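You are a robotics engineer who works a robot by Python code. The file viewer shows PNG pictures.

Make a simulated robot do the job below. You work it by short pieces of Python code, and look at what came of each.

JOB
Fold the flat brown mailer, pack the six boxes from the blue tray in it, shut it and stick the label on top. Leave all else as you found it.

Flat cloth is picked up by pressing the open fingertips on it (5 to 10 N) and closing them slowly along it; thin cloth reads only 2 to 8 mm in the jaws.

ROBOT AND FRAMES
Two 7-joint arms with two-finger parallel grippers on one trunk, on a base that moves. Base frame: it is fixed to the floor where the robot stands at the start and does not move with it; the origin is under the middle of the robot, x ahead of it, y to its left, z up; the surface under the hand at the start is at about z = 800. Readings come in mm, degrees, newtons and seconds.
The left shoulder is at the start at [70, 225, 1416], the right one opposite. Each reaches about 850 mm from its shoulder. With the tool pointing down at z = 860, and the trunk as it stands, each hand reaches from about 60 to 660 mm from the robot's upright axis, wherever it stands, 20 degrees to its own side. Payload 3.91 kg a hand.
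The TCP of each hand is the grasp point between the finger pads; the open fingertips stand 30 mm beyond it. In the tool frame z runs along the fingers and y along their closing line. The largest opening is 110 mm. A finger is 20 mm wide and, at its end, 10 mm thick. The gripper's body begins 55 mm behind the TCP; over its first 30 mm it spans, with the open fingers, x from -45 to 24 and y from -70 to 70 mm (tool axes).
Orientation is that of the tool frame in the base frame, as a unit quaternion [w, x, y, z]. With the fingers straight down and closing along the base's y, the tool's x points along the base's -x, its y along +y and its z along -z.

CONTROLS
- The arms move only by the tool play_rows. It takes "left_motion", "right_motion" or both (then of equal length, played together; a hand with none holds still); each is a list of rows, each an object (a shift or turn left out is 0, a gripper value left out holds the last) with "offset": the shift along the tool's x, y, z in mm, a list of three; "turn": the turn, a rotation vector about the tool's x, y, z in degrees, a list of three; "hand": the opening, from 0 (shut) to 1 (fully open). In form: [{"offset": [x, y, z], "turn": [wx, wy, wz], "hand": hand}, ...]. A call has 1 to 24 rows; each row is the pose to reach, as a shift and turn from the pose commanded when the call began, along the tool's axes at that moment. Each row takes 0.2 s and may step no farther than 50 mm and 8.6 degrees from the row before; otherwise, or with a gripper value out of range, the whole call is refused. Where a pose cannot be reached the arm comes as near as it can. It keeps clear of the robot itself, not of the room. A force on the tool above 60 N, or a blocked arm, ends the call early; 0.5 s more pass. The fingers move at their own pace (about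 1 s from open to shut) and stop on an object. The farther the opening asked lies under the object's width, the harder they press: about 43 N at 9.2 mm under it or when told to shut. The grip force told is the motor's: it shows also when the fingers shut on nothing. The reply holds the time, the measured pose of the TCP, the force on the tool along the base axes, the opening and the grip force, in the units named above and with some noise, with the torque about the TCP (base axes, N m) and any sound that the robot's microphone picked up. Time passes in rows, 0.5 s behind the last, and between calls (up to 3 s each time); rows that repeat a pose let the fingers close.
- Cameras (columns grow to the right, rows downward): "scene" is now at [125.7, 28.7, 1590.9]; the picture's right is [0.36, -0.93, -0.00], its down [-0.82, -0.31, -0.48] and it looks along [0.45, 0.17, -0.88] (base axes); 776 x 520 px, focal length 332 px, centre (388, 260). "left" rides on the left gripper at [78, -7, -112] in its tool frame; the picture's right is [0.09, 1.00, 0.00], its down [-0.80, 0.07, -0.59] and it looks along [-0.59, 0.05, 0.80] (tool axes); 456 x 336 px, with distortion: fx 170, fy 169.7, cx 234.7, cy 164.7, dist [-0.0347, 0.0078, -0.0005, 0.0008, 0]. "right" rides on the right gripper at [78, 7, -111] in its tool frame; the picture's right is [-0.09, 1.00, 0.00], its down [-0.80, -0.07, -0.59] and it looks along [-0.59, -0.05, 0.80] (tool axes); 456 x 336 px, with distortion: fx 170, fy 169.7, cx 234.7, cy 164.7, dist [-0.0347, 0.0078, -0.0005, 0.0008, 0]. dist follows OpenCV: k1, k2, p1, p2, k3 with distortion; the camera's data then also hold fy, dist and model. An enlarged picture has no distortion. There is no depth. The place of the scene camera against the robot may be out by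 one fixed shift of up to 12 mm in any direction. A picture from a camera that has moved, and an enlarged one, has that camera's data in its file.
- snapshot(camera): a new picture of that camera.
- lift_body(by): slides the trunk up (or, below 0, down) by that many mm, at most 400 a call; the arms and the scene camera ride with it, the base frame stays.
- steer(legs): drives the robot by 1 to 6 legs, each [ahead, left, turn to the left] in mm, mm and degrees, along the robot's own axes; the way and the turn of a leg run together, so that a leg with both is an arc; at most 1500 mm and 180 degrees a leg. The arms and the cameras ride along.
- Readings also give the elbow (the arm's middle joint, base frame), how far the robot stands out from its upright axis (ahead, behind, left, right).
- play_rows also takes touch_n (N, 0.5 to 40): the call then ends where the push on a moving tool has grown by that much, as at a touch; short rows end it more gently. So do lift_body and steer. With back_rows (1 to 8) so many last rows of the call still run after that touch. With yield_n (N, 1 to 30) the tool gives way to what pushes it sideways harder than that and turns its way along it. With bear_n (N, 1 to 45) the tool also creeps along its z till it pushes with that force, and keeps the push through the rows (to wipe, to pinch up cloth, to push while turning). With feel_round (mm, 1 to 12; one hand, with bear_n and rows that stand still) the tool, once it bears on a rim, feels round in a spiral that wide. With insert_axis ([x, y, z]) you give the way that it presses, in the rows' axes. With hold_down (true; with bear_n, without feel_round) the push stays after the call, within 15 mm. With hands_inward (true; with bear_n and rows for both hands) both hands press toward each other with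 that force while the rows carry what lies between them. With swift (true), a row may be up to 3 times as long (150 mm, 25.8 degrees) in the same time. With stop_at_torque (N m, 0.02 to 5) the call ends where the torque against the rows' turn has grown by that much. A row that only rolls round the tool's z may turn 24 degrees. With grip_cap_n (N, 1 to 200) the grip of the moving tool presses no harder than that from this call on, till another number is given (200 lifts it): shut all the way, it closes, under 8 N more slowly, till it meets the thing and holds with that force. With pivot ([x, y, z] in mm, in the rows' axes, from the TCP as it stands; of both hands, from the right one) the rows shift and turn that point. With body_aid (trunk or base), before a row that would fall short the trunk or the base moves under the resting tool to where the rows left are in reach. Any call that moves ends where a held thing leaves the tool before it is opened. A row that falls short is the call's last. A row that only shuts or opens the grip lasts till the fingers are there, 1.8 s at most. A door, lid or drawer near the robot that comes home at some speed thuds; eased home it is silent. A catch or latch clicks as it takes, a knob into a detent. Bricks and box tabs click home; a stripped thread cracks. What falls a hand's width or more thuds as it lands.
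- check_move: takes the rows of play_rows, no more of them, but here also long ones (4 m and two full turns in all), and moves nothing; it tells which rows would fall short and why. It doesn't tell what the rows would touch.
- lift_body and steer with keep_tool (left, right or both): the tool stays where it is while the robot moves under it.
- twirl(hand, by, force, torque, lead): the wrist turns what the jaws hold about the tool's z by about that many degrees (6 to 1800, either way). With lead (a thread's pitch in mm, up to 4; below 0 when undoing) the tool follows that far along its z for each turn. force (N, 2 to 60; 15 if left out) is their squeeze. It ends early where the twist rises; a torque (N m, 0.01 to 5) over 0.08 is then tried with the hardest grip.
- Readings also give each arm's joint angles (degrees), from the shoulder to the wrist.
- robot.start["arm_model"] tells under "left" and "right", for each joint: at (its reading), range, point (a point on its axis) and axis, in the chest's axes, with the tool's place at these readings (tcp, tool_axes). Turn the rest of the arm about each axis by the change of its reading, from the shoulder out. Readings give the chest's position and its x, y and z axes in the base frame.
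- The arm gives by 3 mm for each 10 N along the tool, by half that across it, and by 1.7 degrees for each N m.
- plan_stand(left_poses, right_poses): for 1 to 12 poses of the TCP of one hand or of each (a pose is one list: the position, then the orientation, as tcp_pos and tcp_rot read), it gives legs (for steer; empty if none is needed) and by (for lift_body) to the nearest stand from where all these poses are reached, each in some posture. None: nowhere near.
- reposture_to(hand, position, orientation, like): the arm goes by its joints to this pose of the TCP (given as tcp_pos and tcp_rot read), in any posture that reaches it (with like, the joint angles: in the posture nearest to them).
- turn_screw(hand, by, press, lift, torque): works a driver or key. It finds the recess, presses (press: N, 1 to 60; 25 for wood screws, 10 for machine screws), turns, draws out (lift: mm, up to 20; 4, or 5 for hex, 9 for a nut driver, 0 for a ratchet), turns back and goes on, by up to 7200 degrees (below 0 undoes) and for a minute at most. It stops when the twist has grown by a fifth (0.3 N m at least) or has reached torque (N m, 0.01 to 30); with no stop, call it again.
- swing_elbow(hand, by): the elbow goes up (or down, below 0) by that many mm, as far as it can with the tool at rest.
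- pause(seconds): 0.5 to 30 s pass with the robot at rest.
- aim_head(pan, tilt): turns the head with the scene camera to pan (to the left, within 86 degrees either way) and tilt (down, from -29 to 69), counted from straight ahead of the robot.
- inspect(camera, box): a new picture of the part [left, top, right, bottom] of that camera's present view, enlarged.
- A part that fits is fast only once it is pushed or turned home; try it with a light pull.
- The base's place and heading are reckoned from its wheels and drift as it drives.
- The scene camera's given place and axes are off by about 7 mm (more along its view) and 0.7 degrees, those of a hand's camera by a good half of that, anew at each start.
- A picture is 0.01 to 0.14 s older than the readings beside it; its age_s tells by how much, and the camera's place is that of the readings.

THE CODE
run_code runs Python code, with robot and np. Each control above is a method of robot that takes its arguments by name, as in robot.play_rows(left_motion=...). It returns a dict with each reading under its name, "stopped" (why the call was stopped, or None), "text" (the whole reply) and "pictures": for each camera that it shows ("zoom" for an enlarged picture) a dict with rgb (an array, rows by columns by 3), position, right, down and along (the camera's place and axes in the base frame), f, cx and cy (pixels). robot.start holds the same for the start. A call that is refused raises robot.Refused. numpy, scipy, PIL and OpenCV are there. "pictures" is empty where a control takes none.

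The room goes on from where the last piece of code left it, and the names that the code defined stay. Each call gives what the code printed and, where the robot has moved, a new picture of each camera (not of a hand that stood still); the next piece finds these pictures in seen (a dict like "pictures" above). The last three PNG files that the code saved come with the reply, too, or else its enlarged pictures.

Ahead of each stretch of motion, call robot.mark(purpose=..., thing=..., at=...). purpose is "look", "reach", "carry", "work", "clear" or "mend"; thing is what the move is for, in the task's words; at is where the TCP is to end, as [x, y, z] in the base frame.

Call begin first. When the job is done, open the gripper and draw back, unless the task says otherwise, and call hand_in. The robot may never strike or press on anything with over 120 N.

Request:
begin()

```text
The code runs in /workdir/runs/start0.
clock: 0.0
left_tcp_pos: [468.1, 398.6, 966.2]
left_tcp_rot: [0.0, 0.0, 1.0, 0.0]
left_contact_force: [-0.5, 0.7, 1.1]
left_torque: [-0.02, 0.0, -0.03]
left_gripper_width: 110.2
left_grip_force: 0.0
left_joint angles: [8.9, 4.8, 20.8, 88.9, 8.5, -98.8, -29.7]
left_elbow: [132.2, 258.3, 1124.2]
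right_tcp_pos: [441.7, -28.6, 933.6]
right_tcp_rot: [-0.001, 0.001, 1.0, -0.001]
right_contact_force: [0.0, -0.3, 0.3]
right_torque: [-0.01, 0.0, -0.01]
right_gripper_width: 110.0
right_grip_force: 0.0
right_joint angles: [6.4, -3.2, -28.4, 86.8, 2.9, -93.8, 25.6]
right_elbow: [121.1, -198.9, 1119.0]
trunk travel left (down, up): [-911.0, 29.0]
robot x, y, heading: [1.5, 0.1, 0.0]
stands out: [518.0, 265.0, 468.0, 283.0]
chest position: [3.8, 1.4, 1416.1]
chest axes: [[1.0, 0.0, -0.0032], [0.0, 1.0, -0.0012], [0.0032, 0.0012, 1.0]]
head pan, tilt: [20.8, 60.9]
at 0 s; pictures: scene, right, left
```

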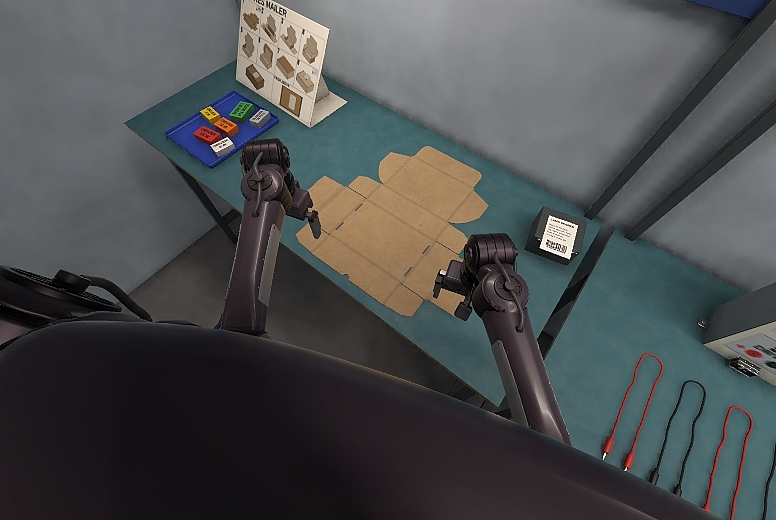

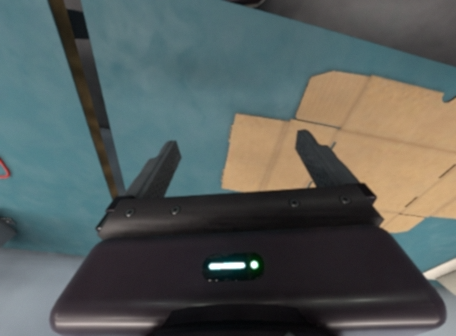

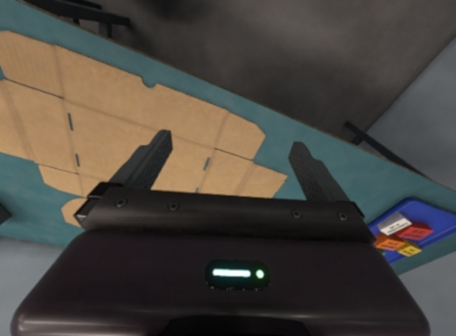

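```python
from PIL import Image
import numpy as np, json
print(robot.start.keys())
print({k:(v if k!='pictures' else None) for k,v in robot.start.items() if k not in('text',)})
p=robot.start['pictures']['scene']
print({k:v for k,v in p.items() if k!='rgb'})
for n,b in [('card',[225,0,355,130]),('mail',[285,135,505,325]),('tray',[160,80,290,175])]:
    r=robot.inspect(camera='scene',box=b)
    z=r['pictures']['zoom']
    print(z['rgb'].shape,{k:v for k,v in z.items() if k!='rgb'})
    Image.fromarray(z['rgb']).save(n+'.png')
```

```text
dict_keys(['stopped', 'text', 'clock', 'left_tcp_pos', 'left_tcp_rot', 'left_contact_force', 'left_torque', 'left_gripper_width', 'left_grip_force', 'left_joint angles', 'left_elbow', 'right_tcp_pos', 'right_tcp_rot', 'right_contact_force', 'right_torque', 'right_gripper_width', 'right_grip_force', 'right_joint angles', 'right_elbow', 'trunk travel left (down, up)', 'robot x, y, heading', 'stands out', 'chest position', 'chest axes', 'head pan, tilt', 'pictures', 'arm_model'])
{'stopped': None, 'clock': 0.0, 'left_tcp_pos': [468.1, 398.6, 966.2], 'left_tcp_rot': [0.0, 0.0, 1.0, 0.0], 'left_contact_force': [-0.5, 0.7, 1.1], 'left_torque': [-0.02, 0.0, -0.03], 'left_gripper_width': 110.2, 'left_grip_force': 0.0, 'left_joint angles': [8.9, 4.8, 20.8, 88.9, 8.5, -98.8, -29.7], 'left_elbow': [132.2, 258.3, 1124.2], 'right_tcp_pos': [441.7, -28.6, 933.6], 'right_tcp_rot': [-0.001, 0.001, 1.0, -0.001], 'right_contact_force': [0.0, -0.3, 0.3], 'right_torque': [-0.01, 0.0, -0.01], 'right_gripper_width': 110.0, 'right_grip_force': 0.0, 'right_joint angles': [6.4, -3.2, -28.4, 86.8, 2.9, -93.8, 25.6], 'right_elbow': [121.1, -198.9, 1119.0], 'trunk travel left (down, up)': [-911.0, 29.0], 'robot x, y, heading': [1.5, 0.1, 0.0], 'stands out': [518.0,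 265.0, 468.0, 283.0], 'chest position': [3.8, 1.4, 1416.1], 'chest axes': [[1.0, 0.0, -0.0032], [0.0, 1.0, -0.0012], [0.0032, 0.0012, 1.0]], 'head pan, tilt': [20.8, 60.9], 'pictures': None, 'arm_model': {'left': {'at': [8.86, 4.75, 20.85, 88.86, 8.47, -98.78, -29.71], 'range': [[-66.0, 170.0], [-23.0, 147.0], [-147.0, 147.0], [2.0, 144.0], [-84.0, 84.0], [-115.0, 115.0], [-172.0, 172.0]], 'point': [[65.5, 153.3, 0.6], [65.5, 223.3, 0.7], [79.6, 230.9, -87.9], [130.8, 255.6, -291.0], [396.1, 358.7, -266.1], [460.4, 395.4, -254.2], [460.7, 395.4, -309.2]], 'axis': [[0.0, -1.0, -0.0012], [0.9876, -0.0002, 0.1572], [-0.1566, -0.084, 0.9841], [0.3637, -0.9313, -0.0216], [-0.1383, -0.0769, 0.9874], [0.4954, -0.8686, 0.0017], [-0.0057, -0.0013, 1.0]], 'slides': [False, False, False, False, False, False, False], 'tcp': [461.5, 395.6, -444.2], 'tool_axes': [[-1.0, 0.0003, -0.0057], [0.0003, 1.0, 0.0013], [0.0057, 0.0013, -1.0]]}, 'right': {'at': [6.35, -3.17, -28.36, 86.83, 2.94, -93.82, 25.59], 'range': [[-66.0, 170.0], [-23.0, 147.0], [-147.0, 147.0], [2.0, 144.0], [-84.0, 84.0], [-115.0, 115.0], [-172.0, 172.0]], 'point': [[65.5, -156.7, 0.2], [65.5, -226.7, 0.1], [75.7, -221.6, -89.1], [117.0, -200.2, -294.9], [368.0, -63.8, -294.4], [435.5, -31.5, -289.0], [435.8, -31.4, -344.0]], 'axis': [[0.0, -1.0, -0.0012], [-0.9935, 0.0001, -0.1138], [0.1137, 0.0565, -0.9919], [0.4774, -0.8787, 0.0047], [0.0653, 0.0302, -0.9974], [0.4319, -0.9019, 0.001], [0.0052, 0.0014, -1.0]], 'slides': [False, False, False, False, False, False, False], 'tcp': [436.5, -31.3, -479.0], 'tool_axes': [[-1.0, 0.0, -0.0052], [0.0, 1.0, 0.0014], [0.0052, 0.0014, -1.0]]}}}
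{'position': array([ 125.7,   28.7, 1590.9]), 'right': array([ 3.555e-01, -9.347e-01, -1.000e-04]), 'down': array([-0.8181, -0.3111, -0.4837]), 'along': array([ 0.4521,  0.172 , -0.8752]), 'f': 332.1, 'cx': 388.0, 'cy': 260.0, 'age_s': 0.123}
(520, 776, 3) {'position': array([ 125.7,   28.7, 1590.9]), 'right': array([ 3.555e-01, -9.347e-01, -1.000e-04]), 'down': array([-0.8181, -0.3111, -0.4837]), 'along': array([ 0.4521,  0.172 , -0.8752]), 'f': 1328.5, 'cx': 780.0, 'cy': 1040.0, 'age_s': 0.123}
(520, 776, 3) {'position': array([ 125.7,   28.7, 1590.9]), 'right': array([ 3.555e-01, -9.347e-01, -1.000e-04]), 'down': array([-0.8181, -0.3111, -0.4837]), 'along': array([ 0.4521,  0.172 , -0.8752]), 'f': 909.0, 'cx': 368.8, 'cy': 342.1, 'age_s': 0.123}
(520, 776, 3) {'position': array([ 125.7,   28.7, 1590.9]), 'right': array([ 3.555e-01, -9.347e-01, -1.000e-04]), 'down': array([-0.8181, -0.3111, -0.4837]), 'along': array([ 0.4521,  0.172 , -0.8752]), 'f': 1818.0, 'cx': 1280.2, 'cy': 985.3, 'age_s': 0.123}
at 0 s; pictures: card.png, mail.png, tray.png
```

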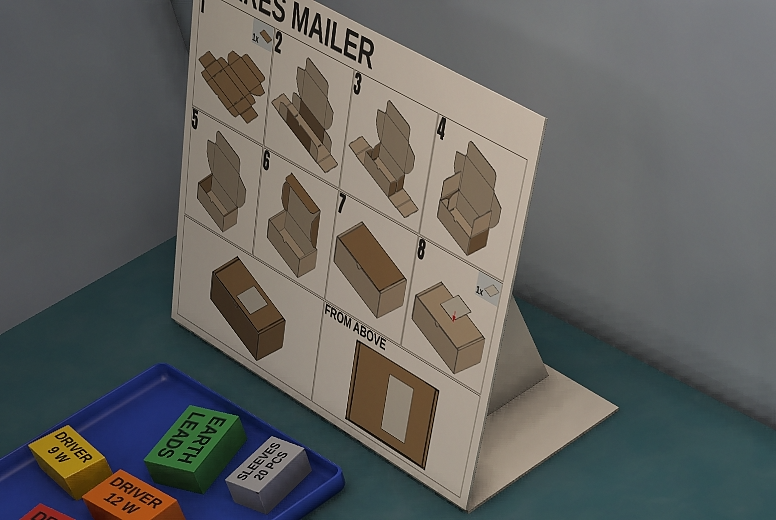

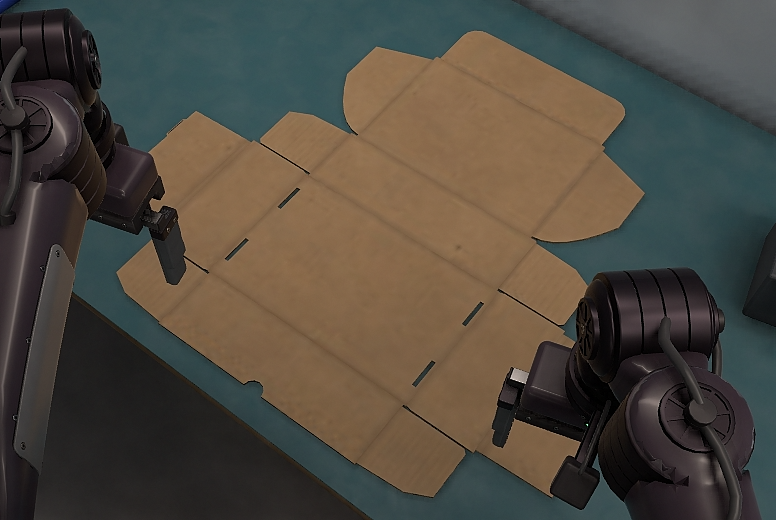

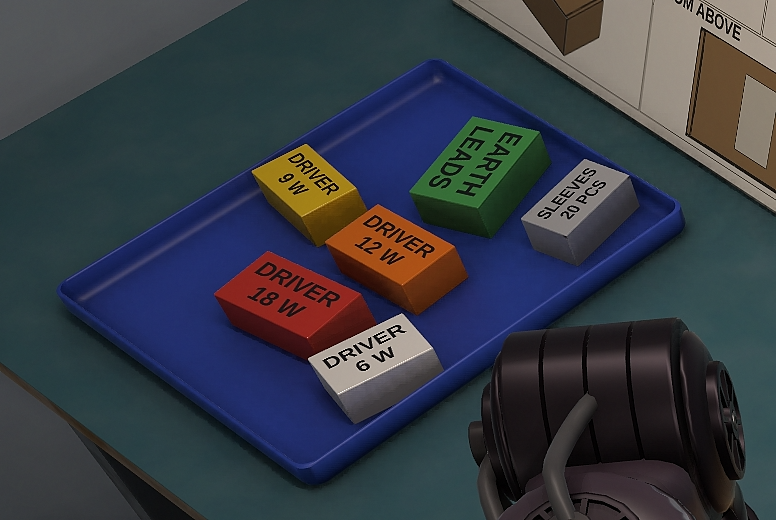

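```python
for n,b in [('card1',[235,0,305,47]),('card2',[265,10,335,97]),('feeder',[505,195,615,275])]:
    r=robot.inspect(camera='scene',box=b)
    z=r['pictures']['zoom']
    Image.fromarray(z['rgb']).resize((1552,1040),Image.LANCZOS).save(n+'.png')
```

```text
at 0 s; pictures: card1.png, card2.png, feeder.png
```

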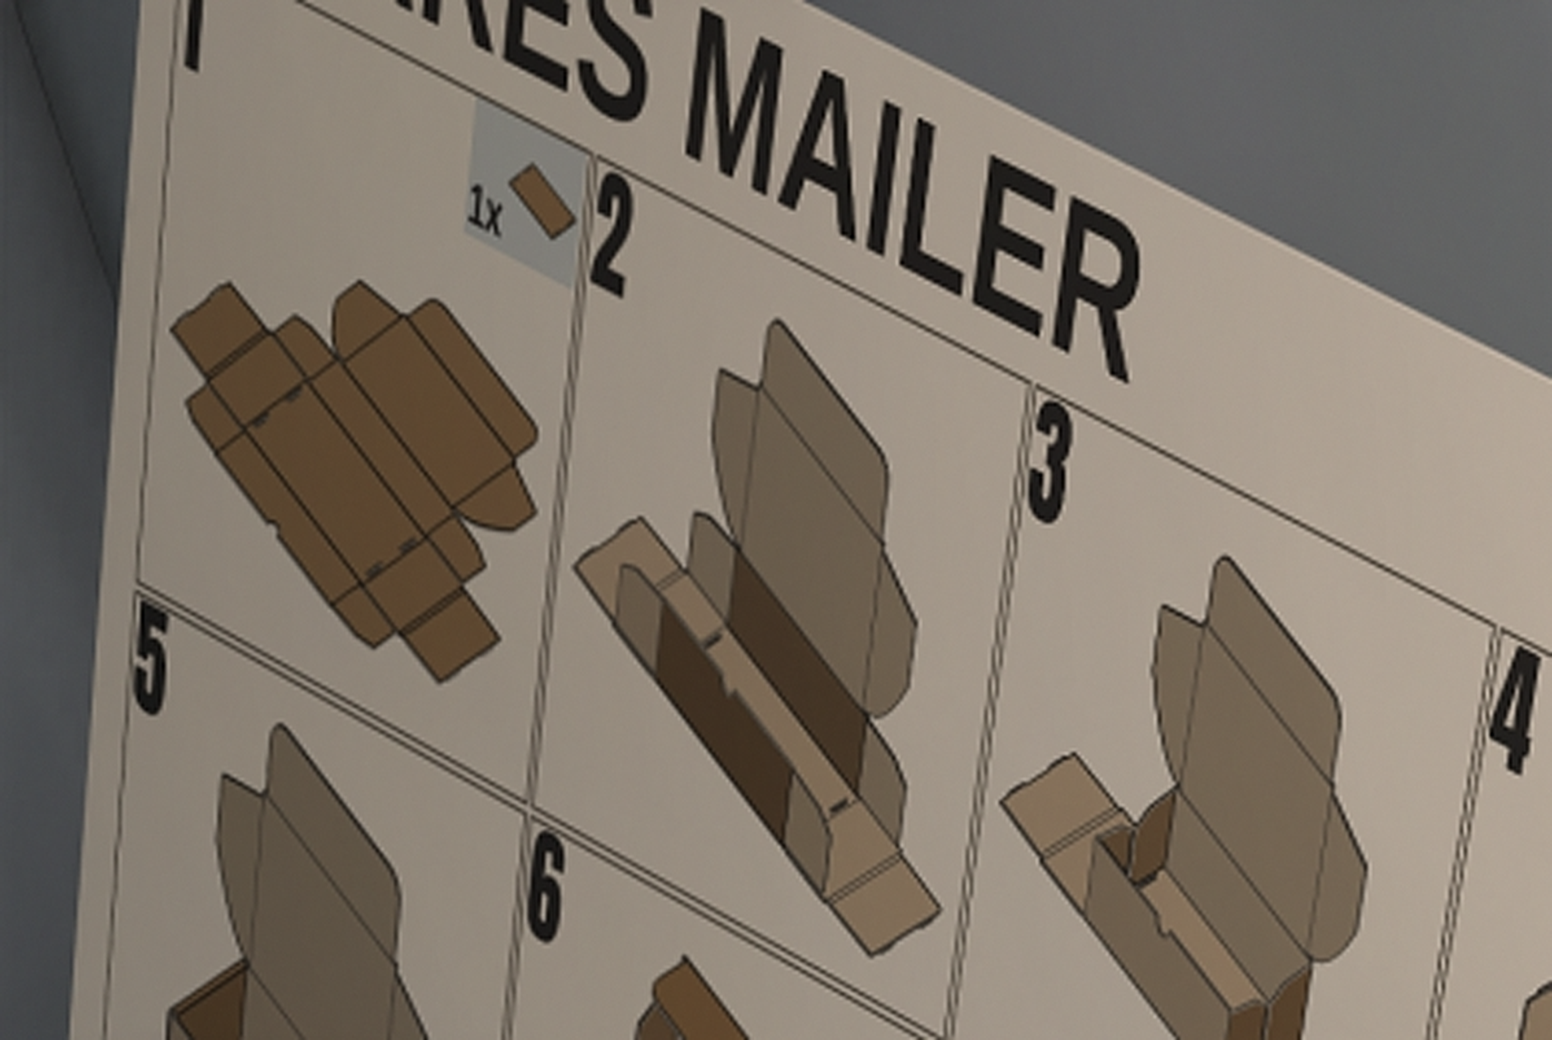

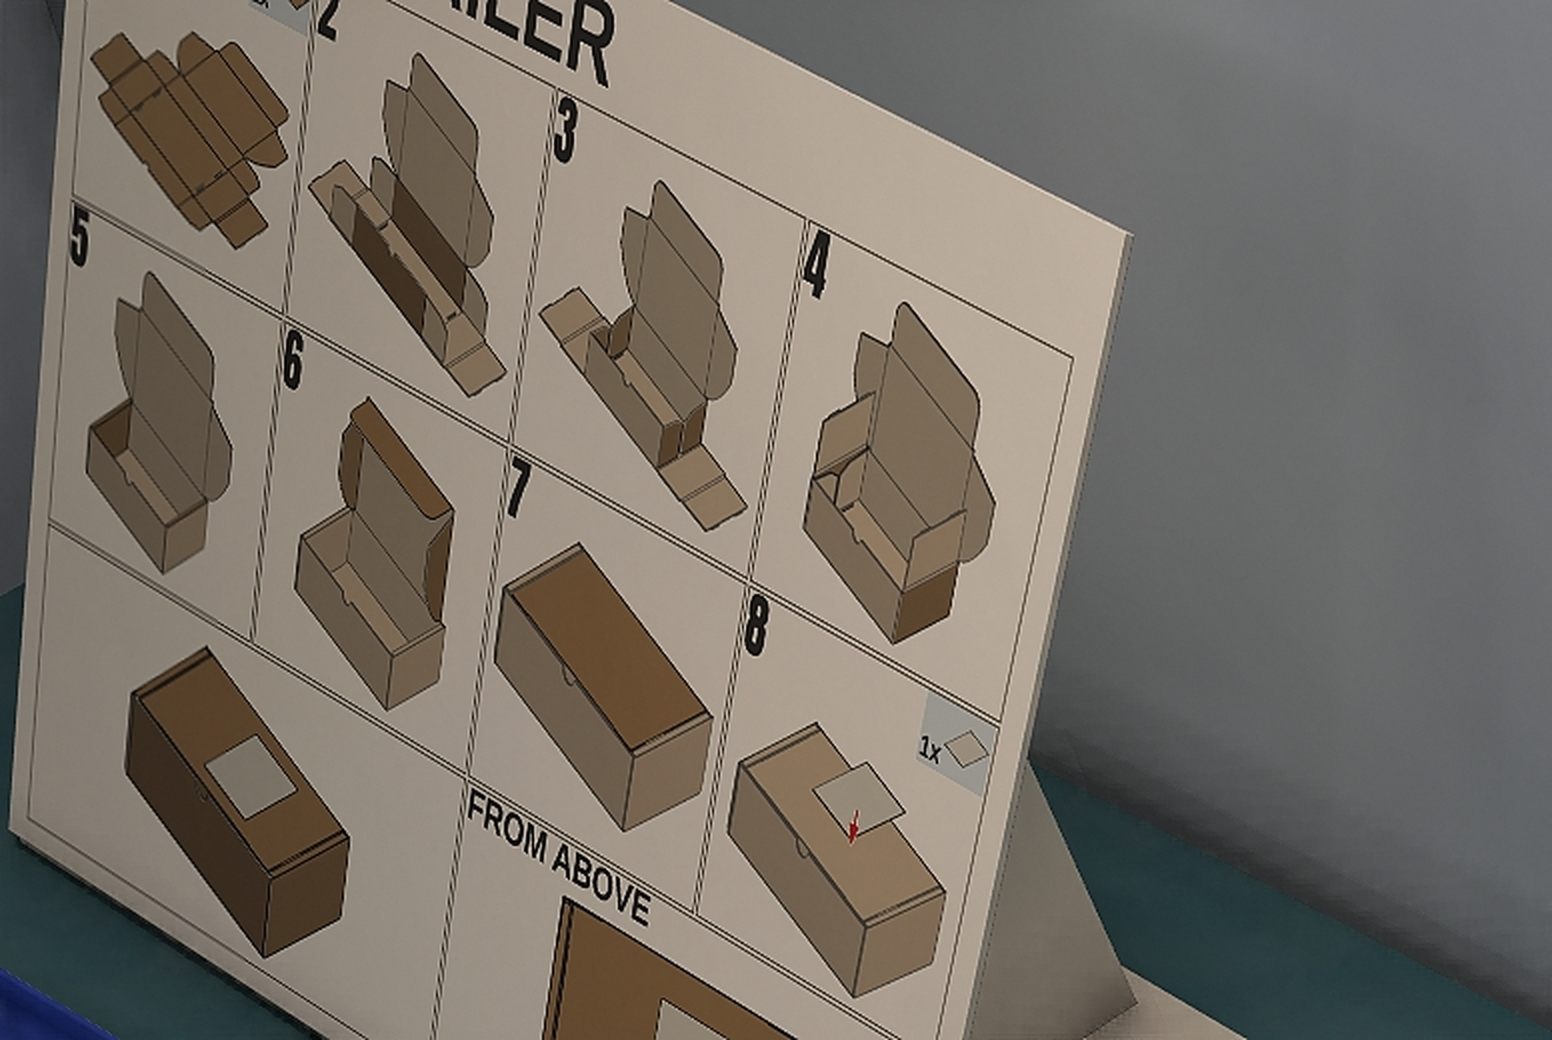

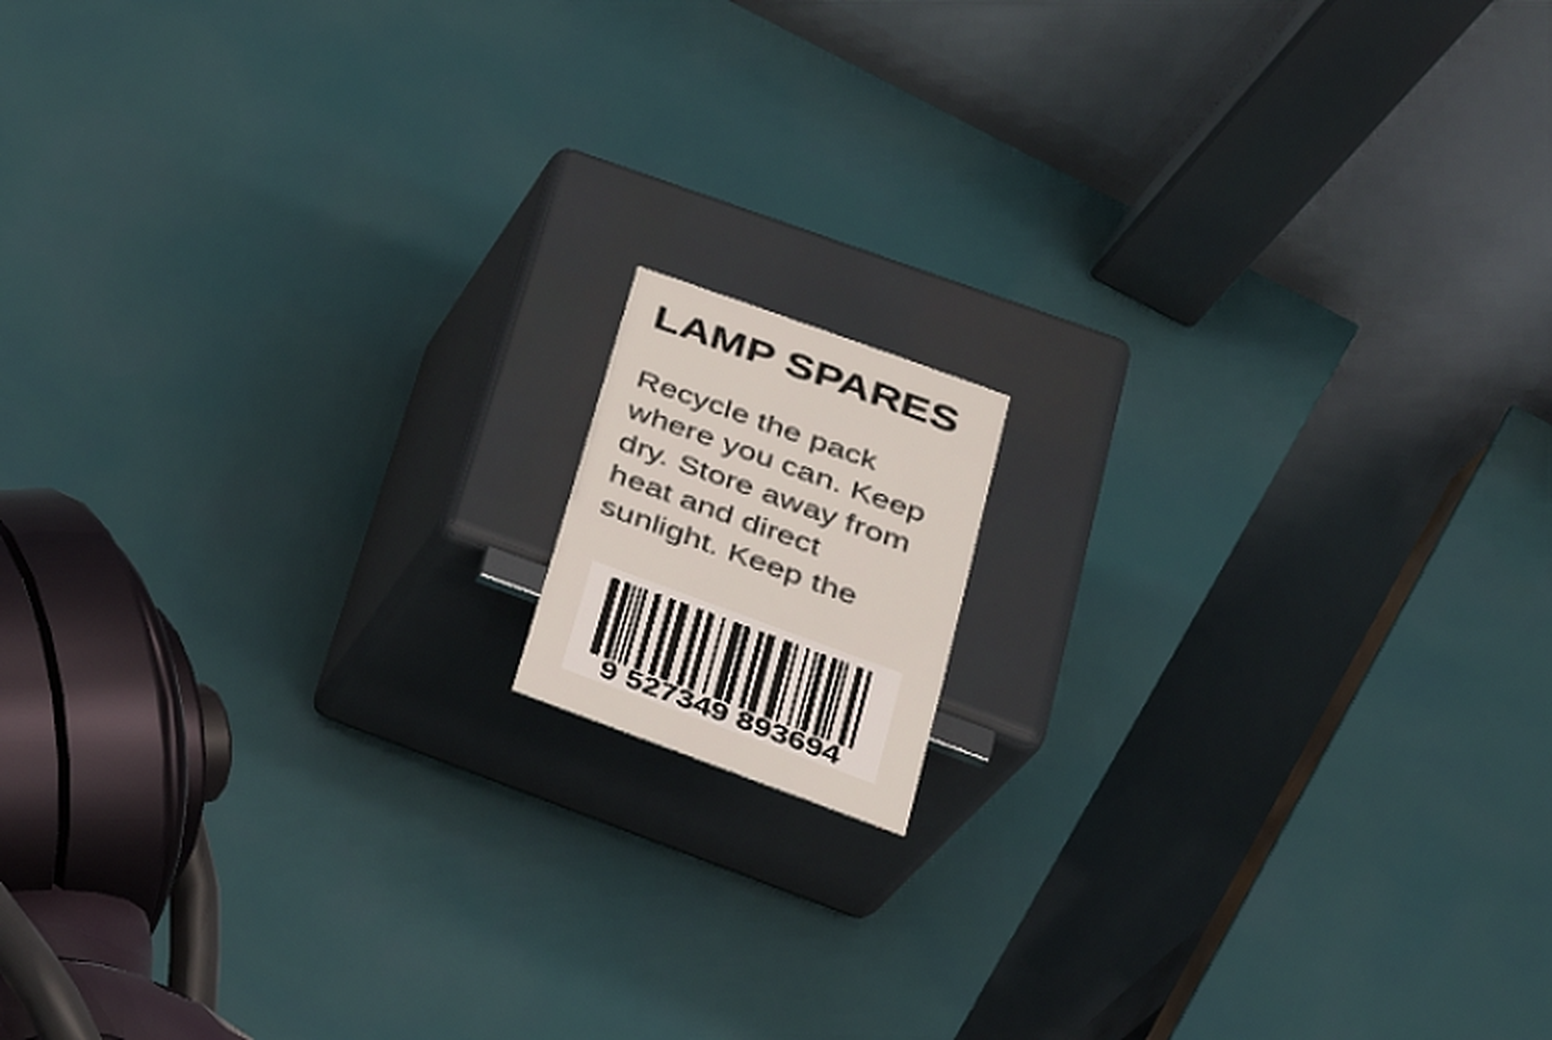

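```python
import cv2
from scipy.spatial.transform import Rotation as Rot
def proj(p,P):
    P=np.asarray(P,float)
    d=P-np.array(p['position'])
    x=d@np.array(p['right']);y=d@np.array(p['down']);z=d@np.array(p['along'])
    x=x/z;y=y/z
    if p.get('dist') is not None:
        k1,k2,p1,p2,k3=p['dist']; r2=x*x+y*y
        rad=1+k1*r2+k2*r2*r2+k3*r2**3
        x,y=x*rad+2*p1*x*y+p2*(r2+2*x*x), y*rad+p1*(r2+2*y*y)+2*p2*x*y
    return np.stack([p['f']*x+p['cx'],p.get('fy',p['f'])*y+p['cy']],-1)
def ray(p,u,v):
    x=(u-p['cx'])/p['f'];y=(v-p['cy'])/p.get('fy',p['f'])
    if p.get('dist') is not None:
        K=np.array([[p['f'],0,p['cx']],[0,p.get('fy',p['f']),p['cy']],[0,0,1.]])
        x,y=cv2.undistortPoints(np.array([[[u,v]]],float),K,np.array(p['dist'],float))[0,0]
    d=x*np.array(p['right'])+y*np.array(p['down'])+np.array(p['along'])
    return np.array(p['position'],float),d/np.linalg.norm(d)
def hit(p,u,v,z):
    o,d=ray(p,u,v);return o+d*(z-o[2])/d[2]
def ortho(pics,x0,x1,y0,y1,z,s=2.0,grid=50):
    # picture: up=+x, left=+y
    H=int((x1-x0)*s);W=int((y1-y0)*s)
    X=x1-(np.arange(H)+.5)/s;Y=y1-(np.arange(W)+.5)/s
    P=np.stack([np.repeat(X[:,None],W,1),np.repeat(Y[None],H,0),np.full((H,W),z)],-1)
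    out=np.zeros((H,W,3),np.uint8)
    for p in pics:
        uv=proj(p,P).astype(np.float32)
        h,w=p['rgb'].shape[:2]
        m=(uv[...,0]>1)&(uv[...,0]<w-2)&(uv[...,1]>1)&(uv[...,1]<h-2)&(((P-np.array(p['position']))@np.array(p['along']))>0)
        im=cv2.remap(np.ascontiguousarray(p['rgb']),uv[...,0]-.5,uv[...,1]-.5,cv2.INTER_CUBIC)
        out[m]=im[m]
    if grid:
        for x in np.arange(np.ceil(x0/grid)*grid,x1,grid):
            r=int((x1-x)*s);cv2.line(out,(0,r),(12,r),(255,255,0),1);cv2.putText(out,str(int(x)),(14,r+4),0,.4,(255,255,0),1)
            for y in np.arange(np.ceil(y0/grid)*grid,y1,grid):
                c=int((y1-y)*s);cv2.drawMarker(out,(c,r),(255,255,0),cv2.MARKER_CROSS,5,1)
        for y in np.arange(np.ceil(y0/grid)*grid,y1,grid):
            c=int((y1-y)*s);cv2.putText(out,str(int(y)),(c-12,12),0,.4,(255,255,0),1)
    return out
def zoom(cam,b):
    return robot.inspect(camera=cam,box=[int(v) for v in b])['pictures']['zoom']
def save(im,n): Image.fromarray(im).save(n+'.png')
S0=robot.start['pictures']['scene']
tiles=[S0]
for u in (280,360,440):
    for v in (135,195,255):
        tiles.append(zoom('scene',[u,v,u+110,v+74]))
save(ortho(tiles,280,820,-120,520,800,2.4),'o1')
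save(ortho([S0],100,1100,-700,1100,800,0.8,100),'o2')
```

```text
at 0 s; pictures: o1.png, o2.png
```

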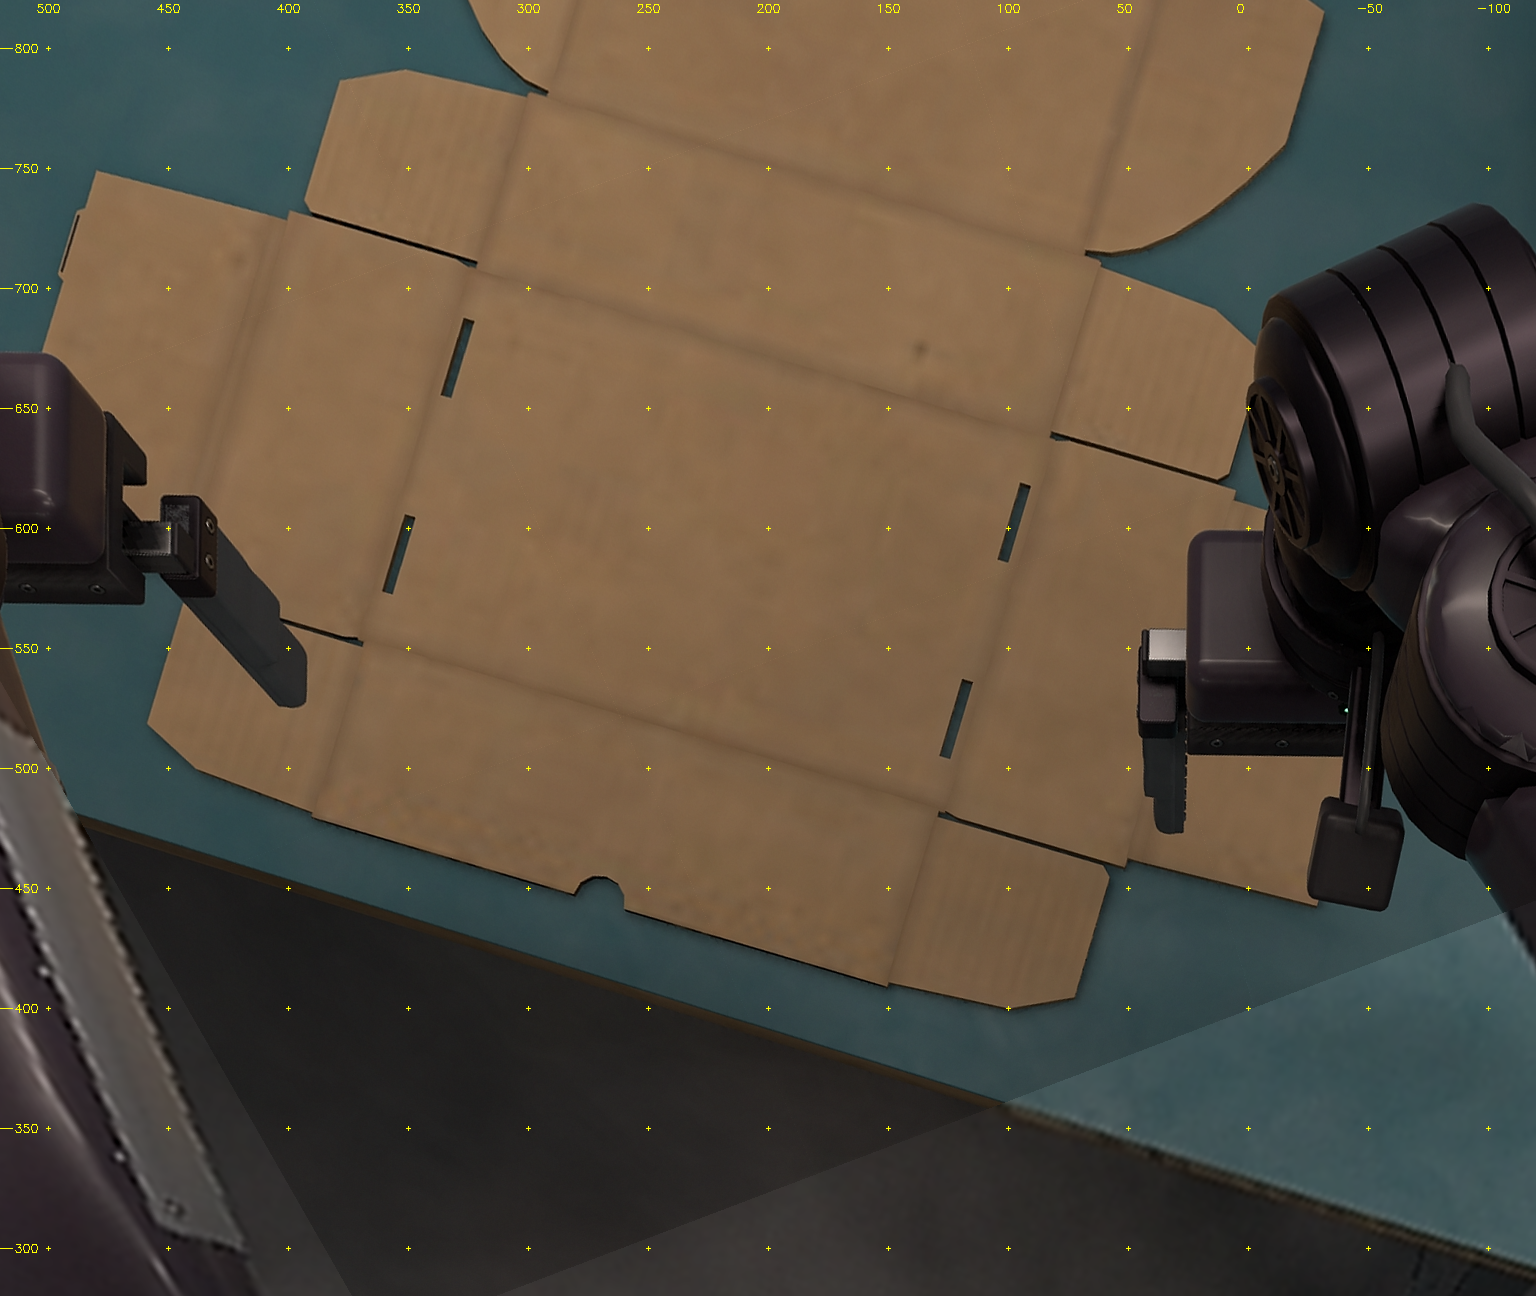

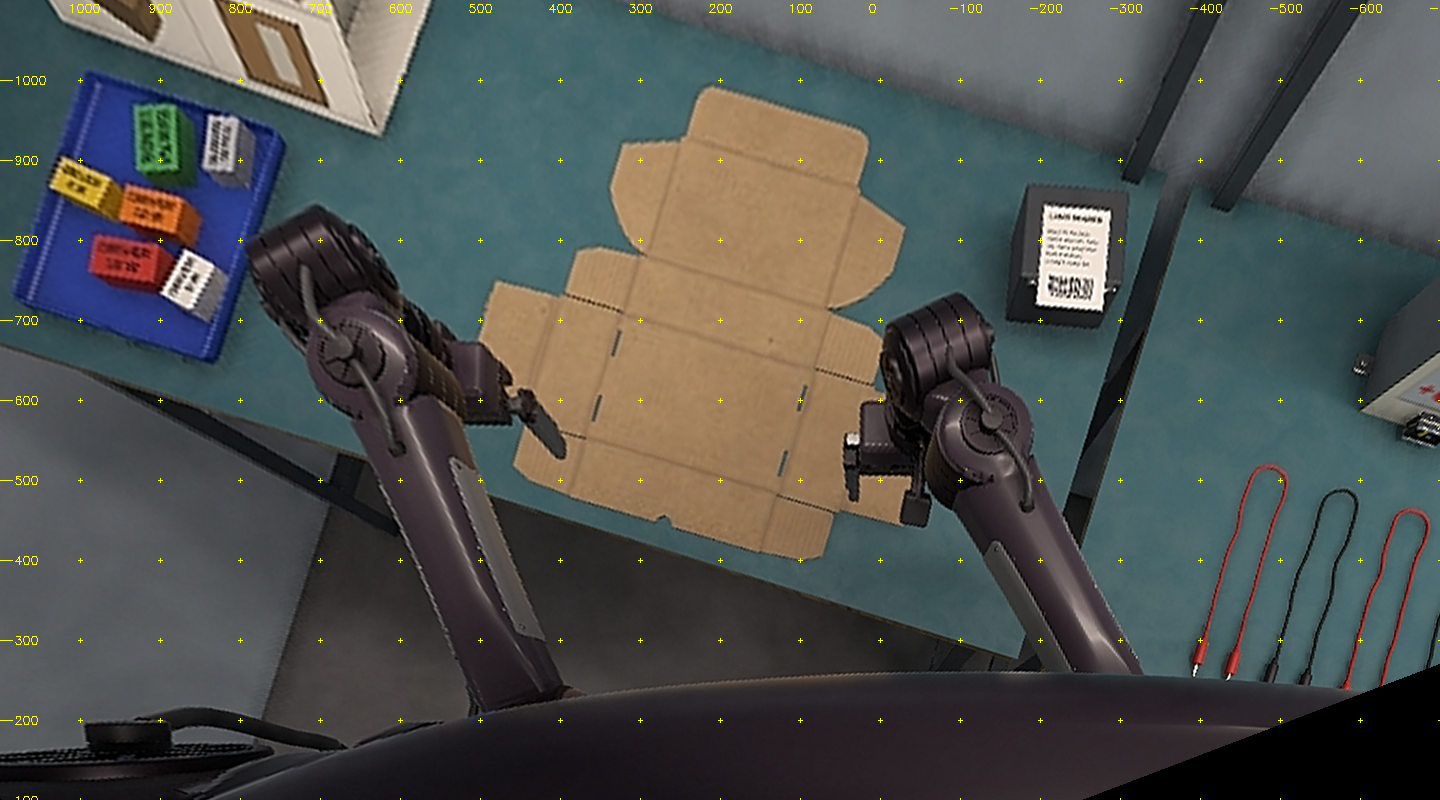

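```python
L0=robot.start['pictures']['left'];R0=robot.start['pictures']['right']
print({k:v for k,v in L0.items() if k!='rgb'})
zl1=zoom('left',[0,20,160,140]);zl2=zoom('left',[140,80,300,200]);zr1=zoom('right',[210,60,390,195])
print({k:v for k,v in zl1.items() if k!='rgb'},zl1['rgb'].shape)
for z,n in((zl1,'a'),(zl2,'b'),(zr1,'c')):
    Image.fromarray(z['rgb']).resize((z['rgb'].shape[1]*2,z['rgb'].shape[0]*2),Image.LANCZOS).save(n+'.png')
```

```text
{'position': array([ 389.3,  391.7, 1078.4]), 'right': array([-0.088 ,  0.9961,  0.0012]), 'down': array([0.8016, 0.0702, 0.5938]), 'along': array([ 0.5914,  0.0533, -0.8046]), 'f': 170.0, 'cx': 234.7, 'cy': 164.7, 'fy': 169.7, 'dist': array([-0.0347,  0.0078, -0.0005,  0.0008,  0.    ]), 'model': 'radial', 'age_s': 0.127}
{'position': array([ 389.3,  391.7, 1078.4]), 'right': array([-0.088 ,  0.9961,  0.0012]), 'down': array([0.8016, 0.0702, 0.5938]), 'along': array([ 0.5914,  0.0533, -0.8046]), 'f': 452.6, 'cx': 654.3, 'cy': 400.2, 'age_s': 0.127} (334, 456, 3)
at 0 s; pictures: a.png, b.png, c.png
```

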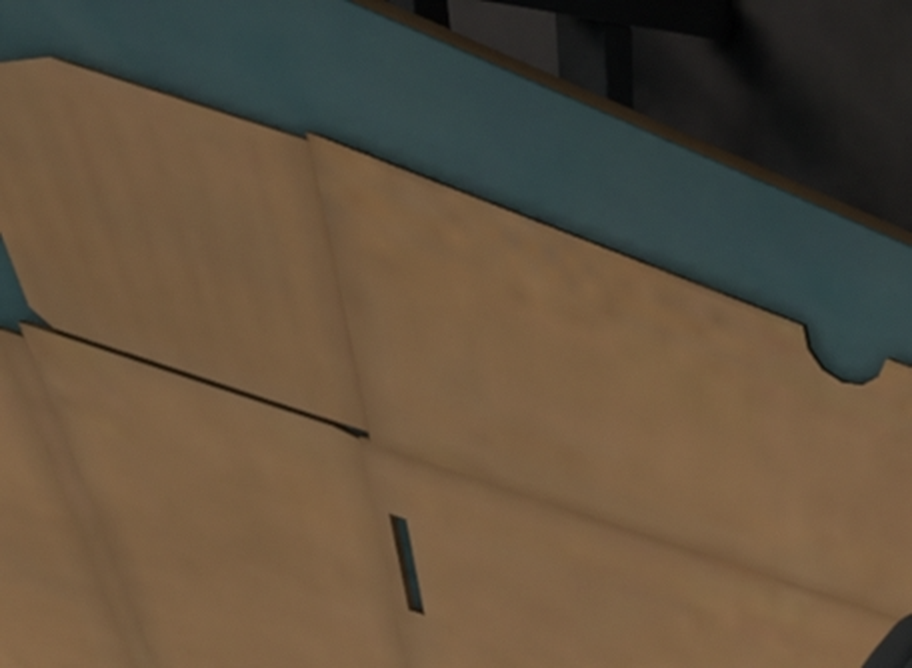

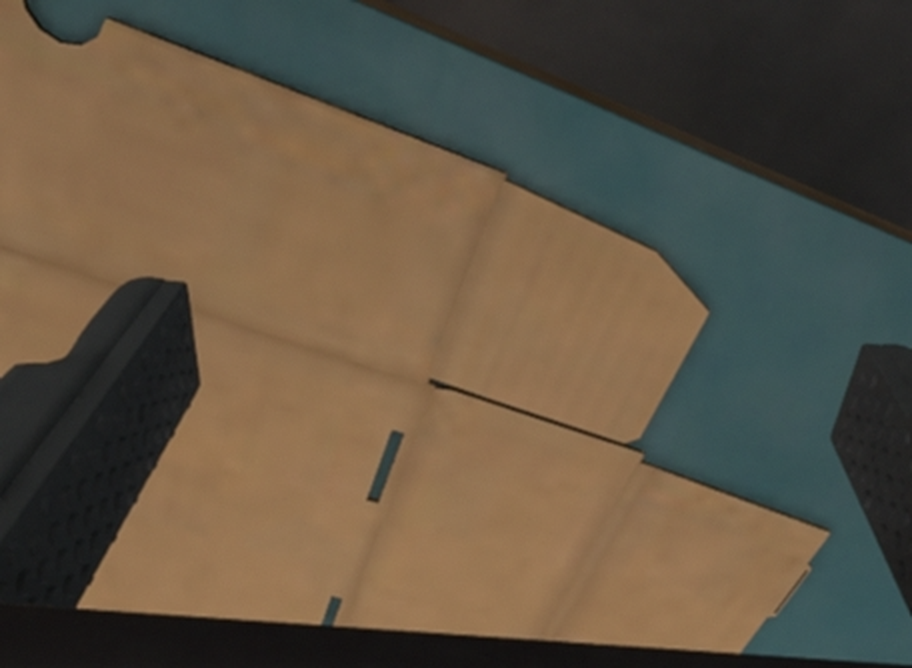

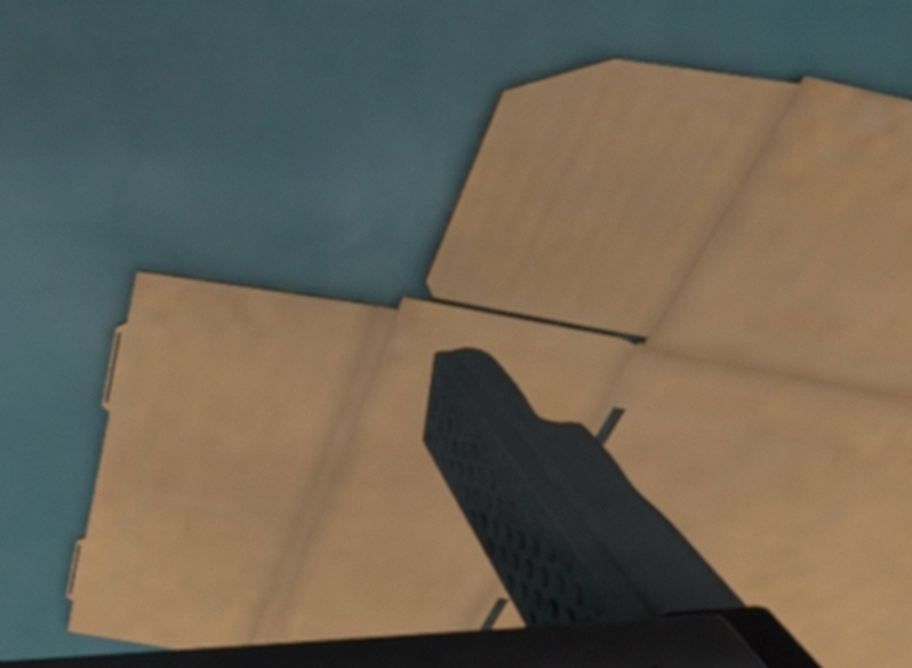

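```python
def tiles_of(cam,u0,u1,v0,v1,w,h,ov=0.85):
    out=[]
    W,H=(776,520) if cam=='scene' else (456,336)
    for u in np.arange(u0,u1-w*(1-ov),w*ov):
        for v in np.arange(v0,v1-h*(1-ov),h*ov):
            uu=min(u,W-w);vv=min(v,H-h)
            out.append(zoom(cam,[uu,vv,uu+w,vv+h]))
    return out
TS=[S0]+tiles_of('scene',280,520,130,330,129,86)
TL=[L0]+tiles_of('left',0,320,20,240,90,66)
TR=[R0]+tiles_of('right',200,456,50,240,90,66)
oS=ortho(TS,370,1020,-80,540,800,2.0);oL=ortho(TL,370,1020,-80,540,800,2.0);oR=ortho(TR,370,1020,-80,540,800,2.0)
save(oS,'oS');save(oL,'oL');save(oR,'oR')
```

```text
at 0 s; pictures: oS.png, oL.png, oR.png
```

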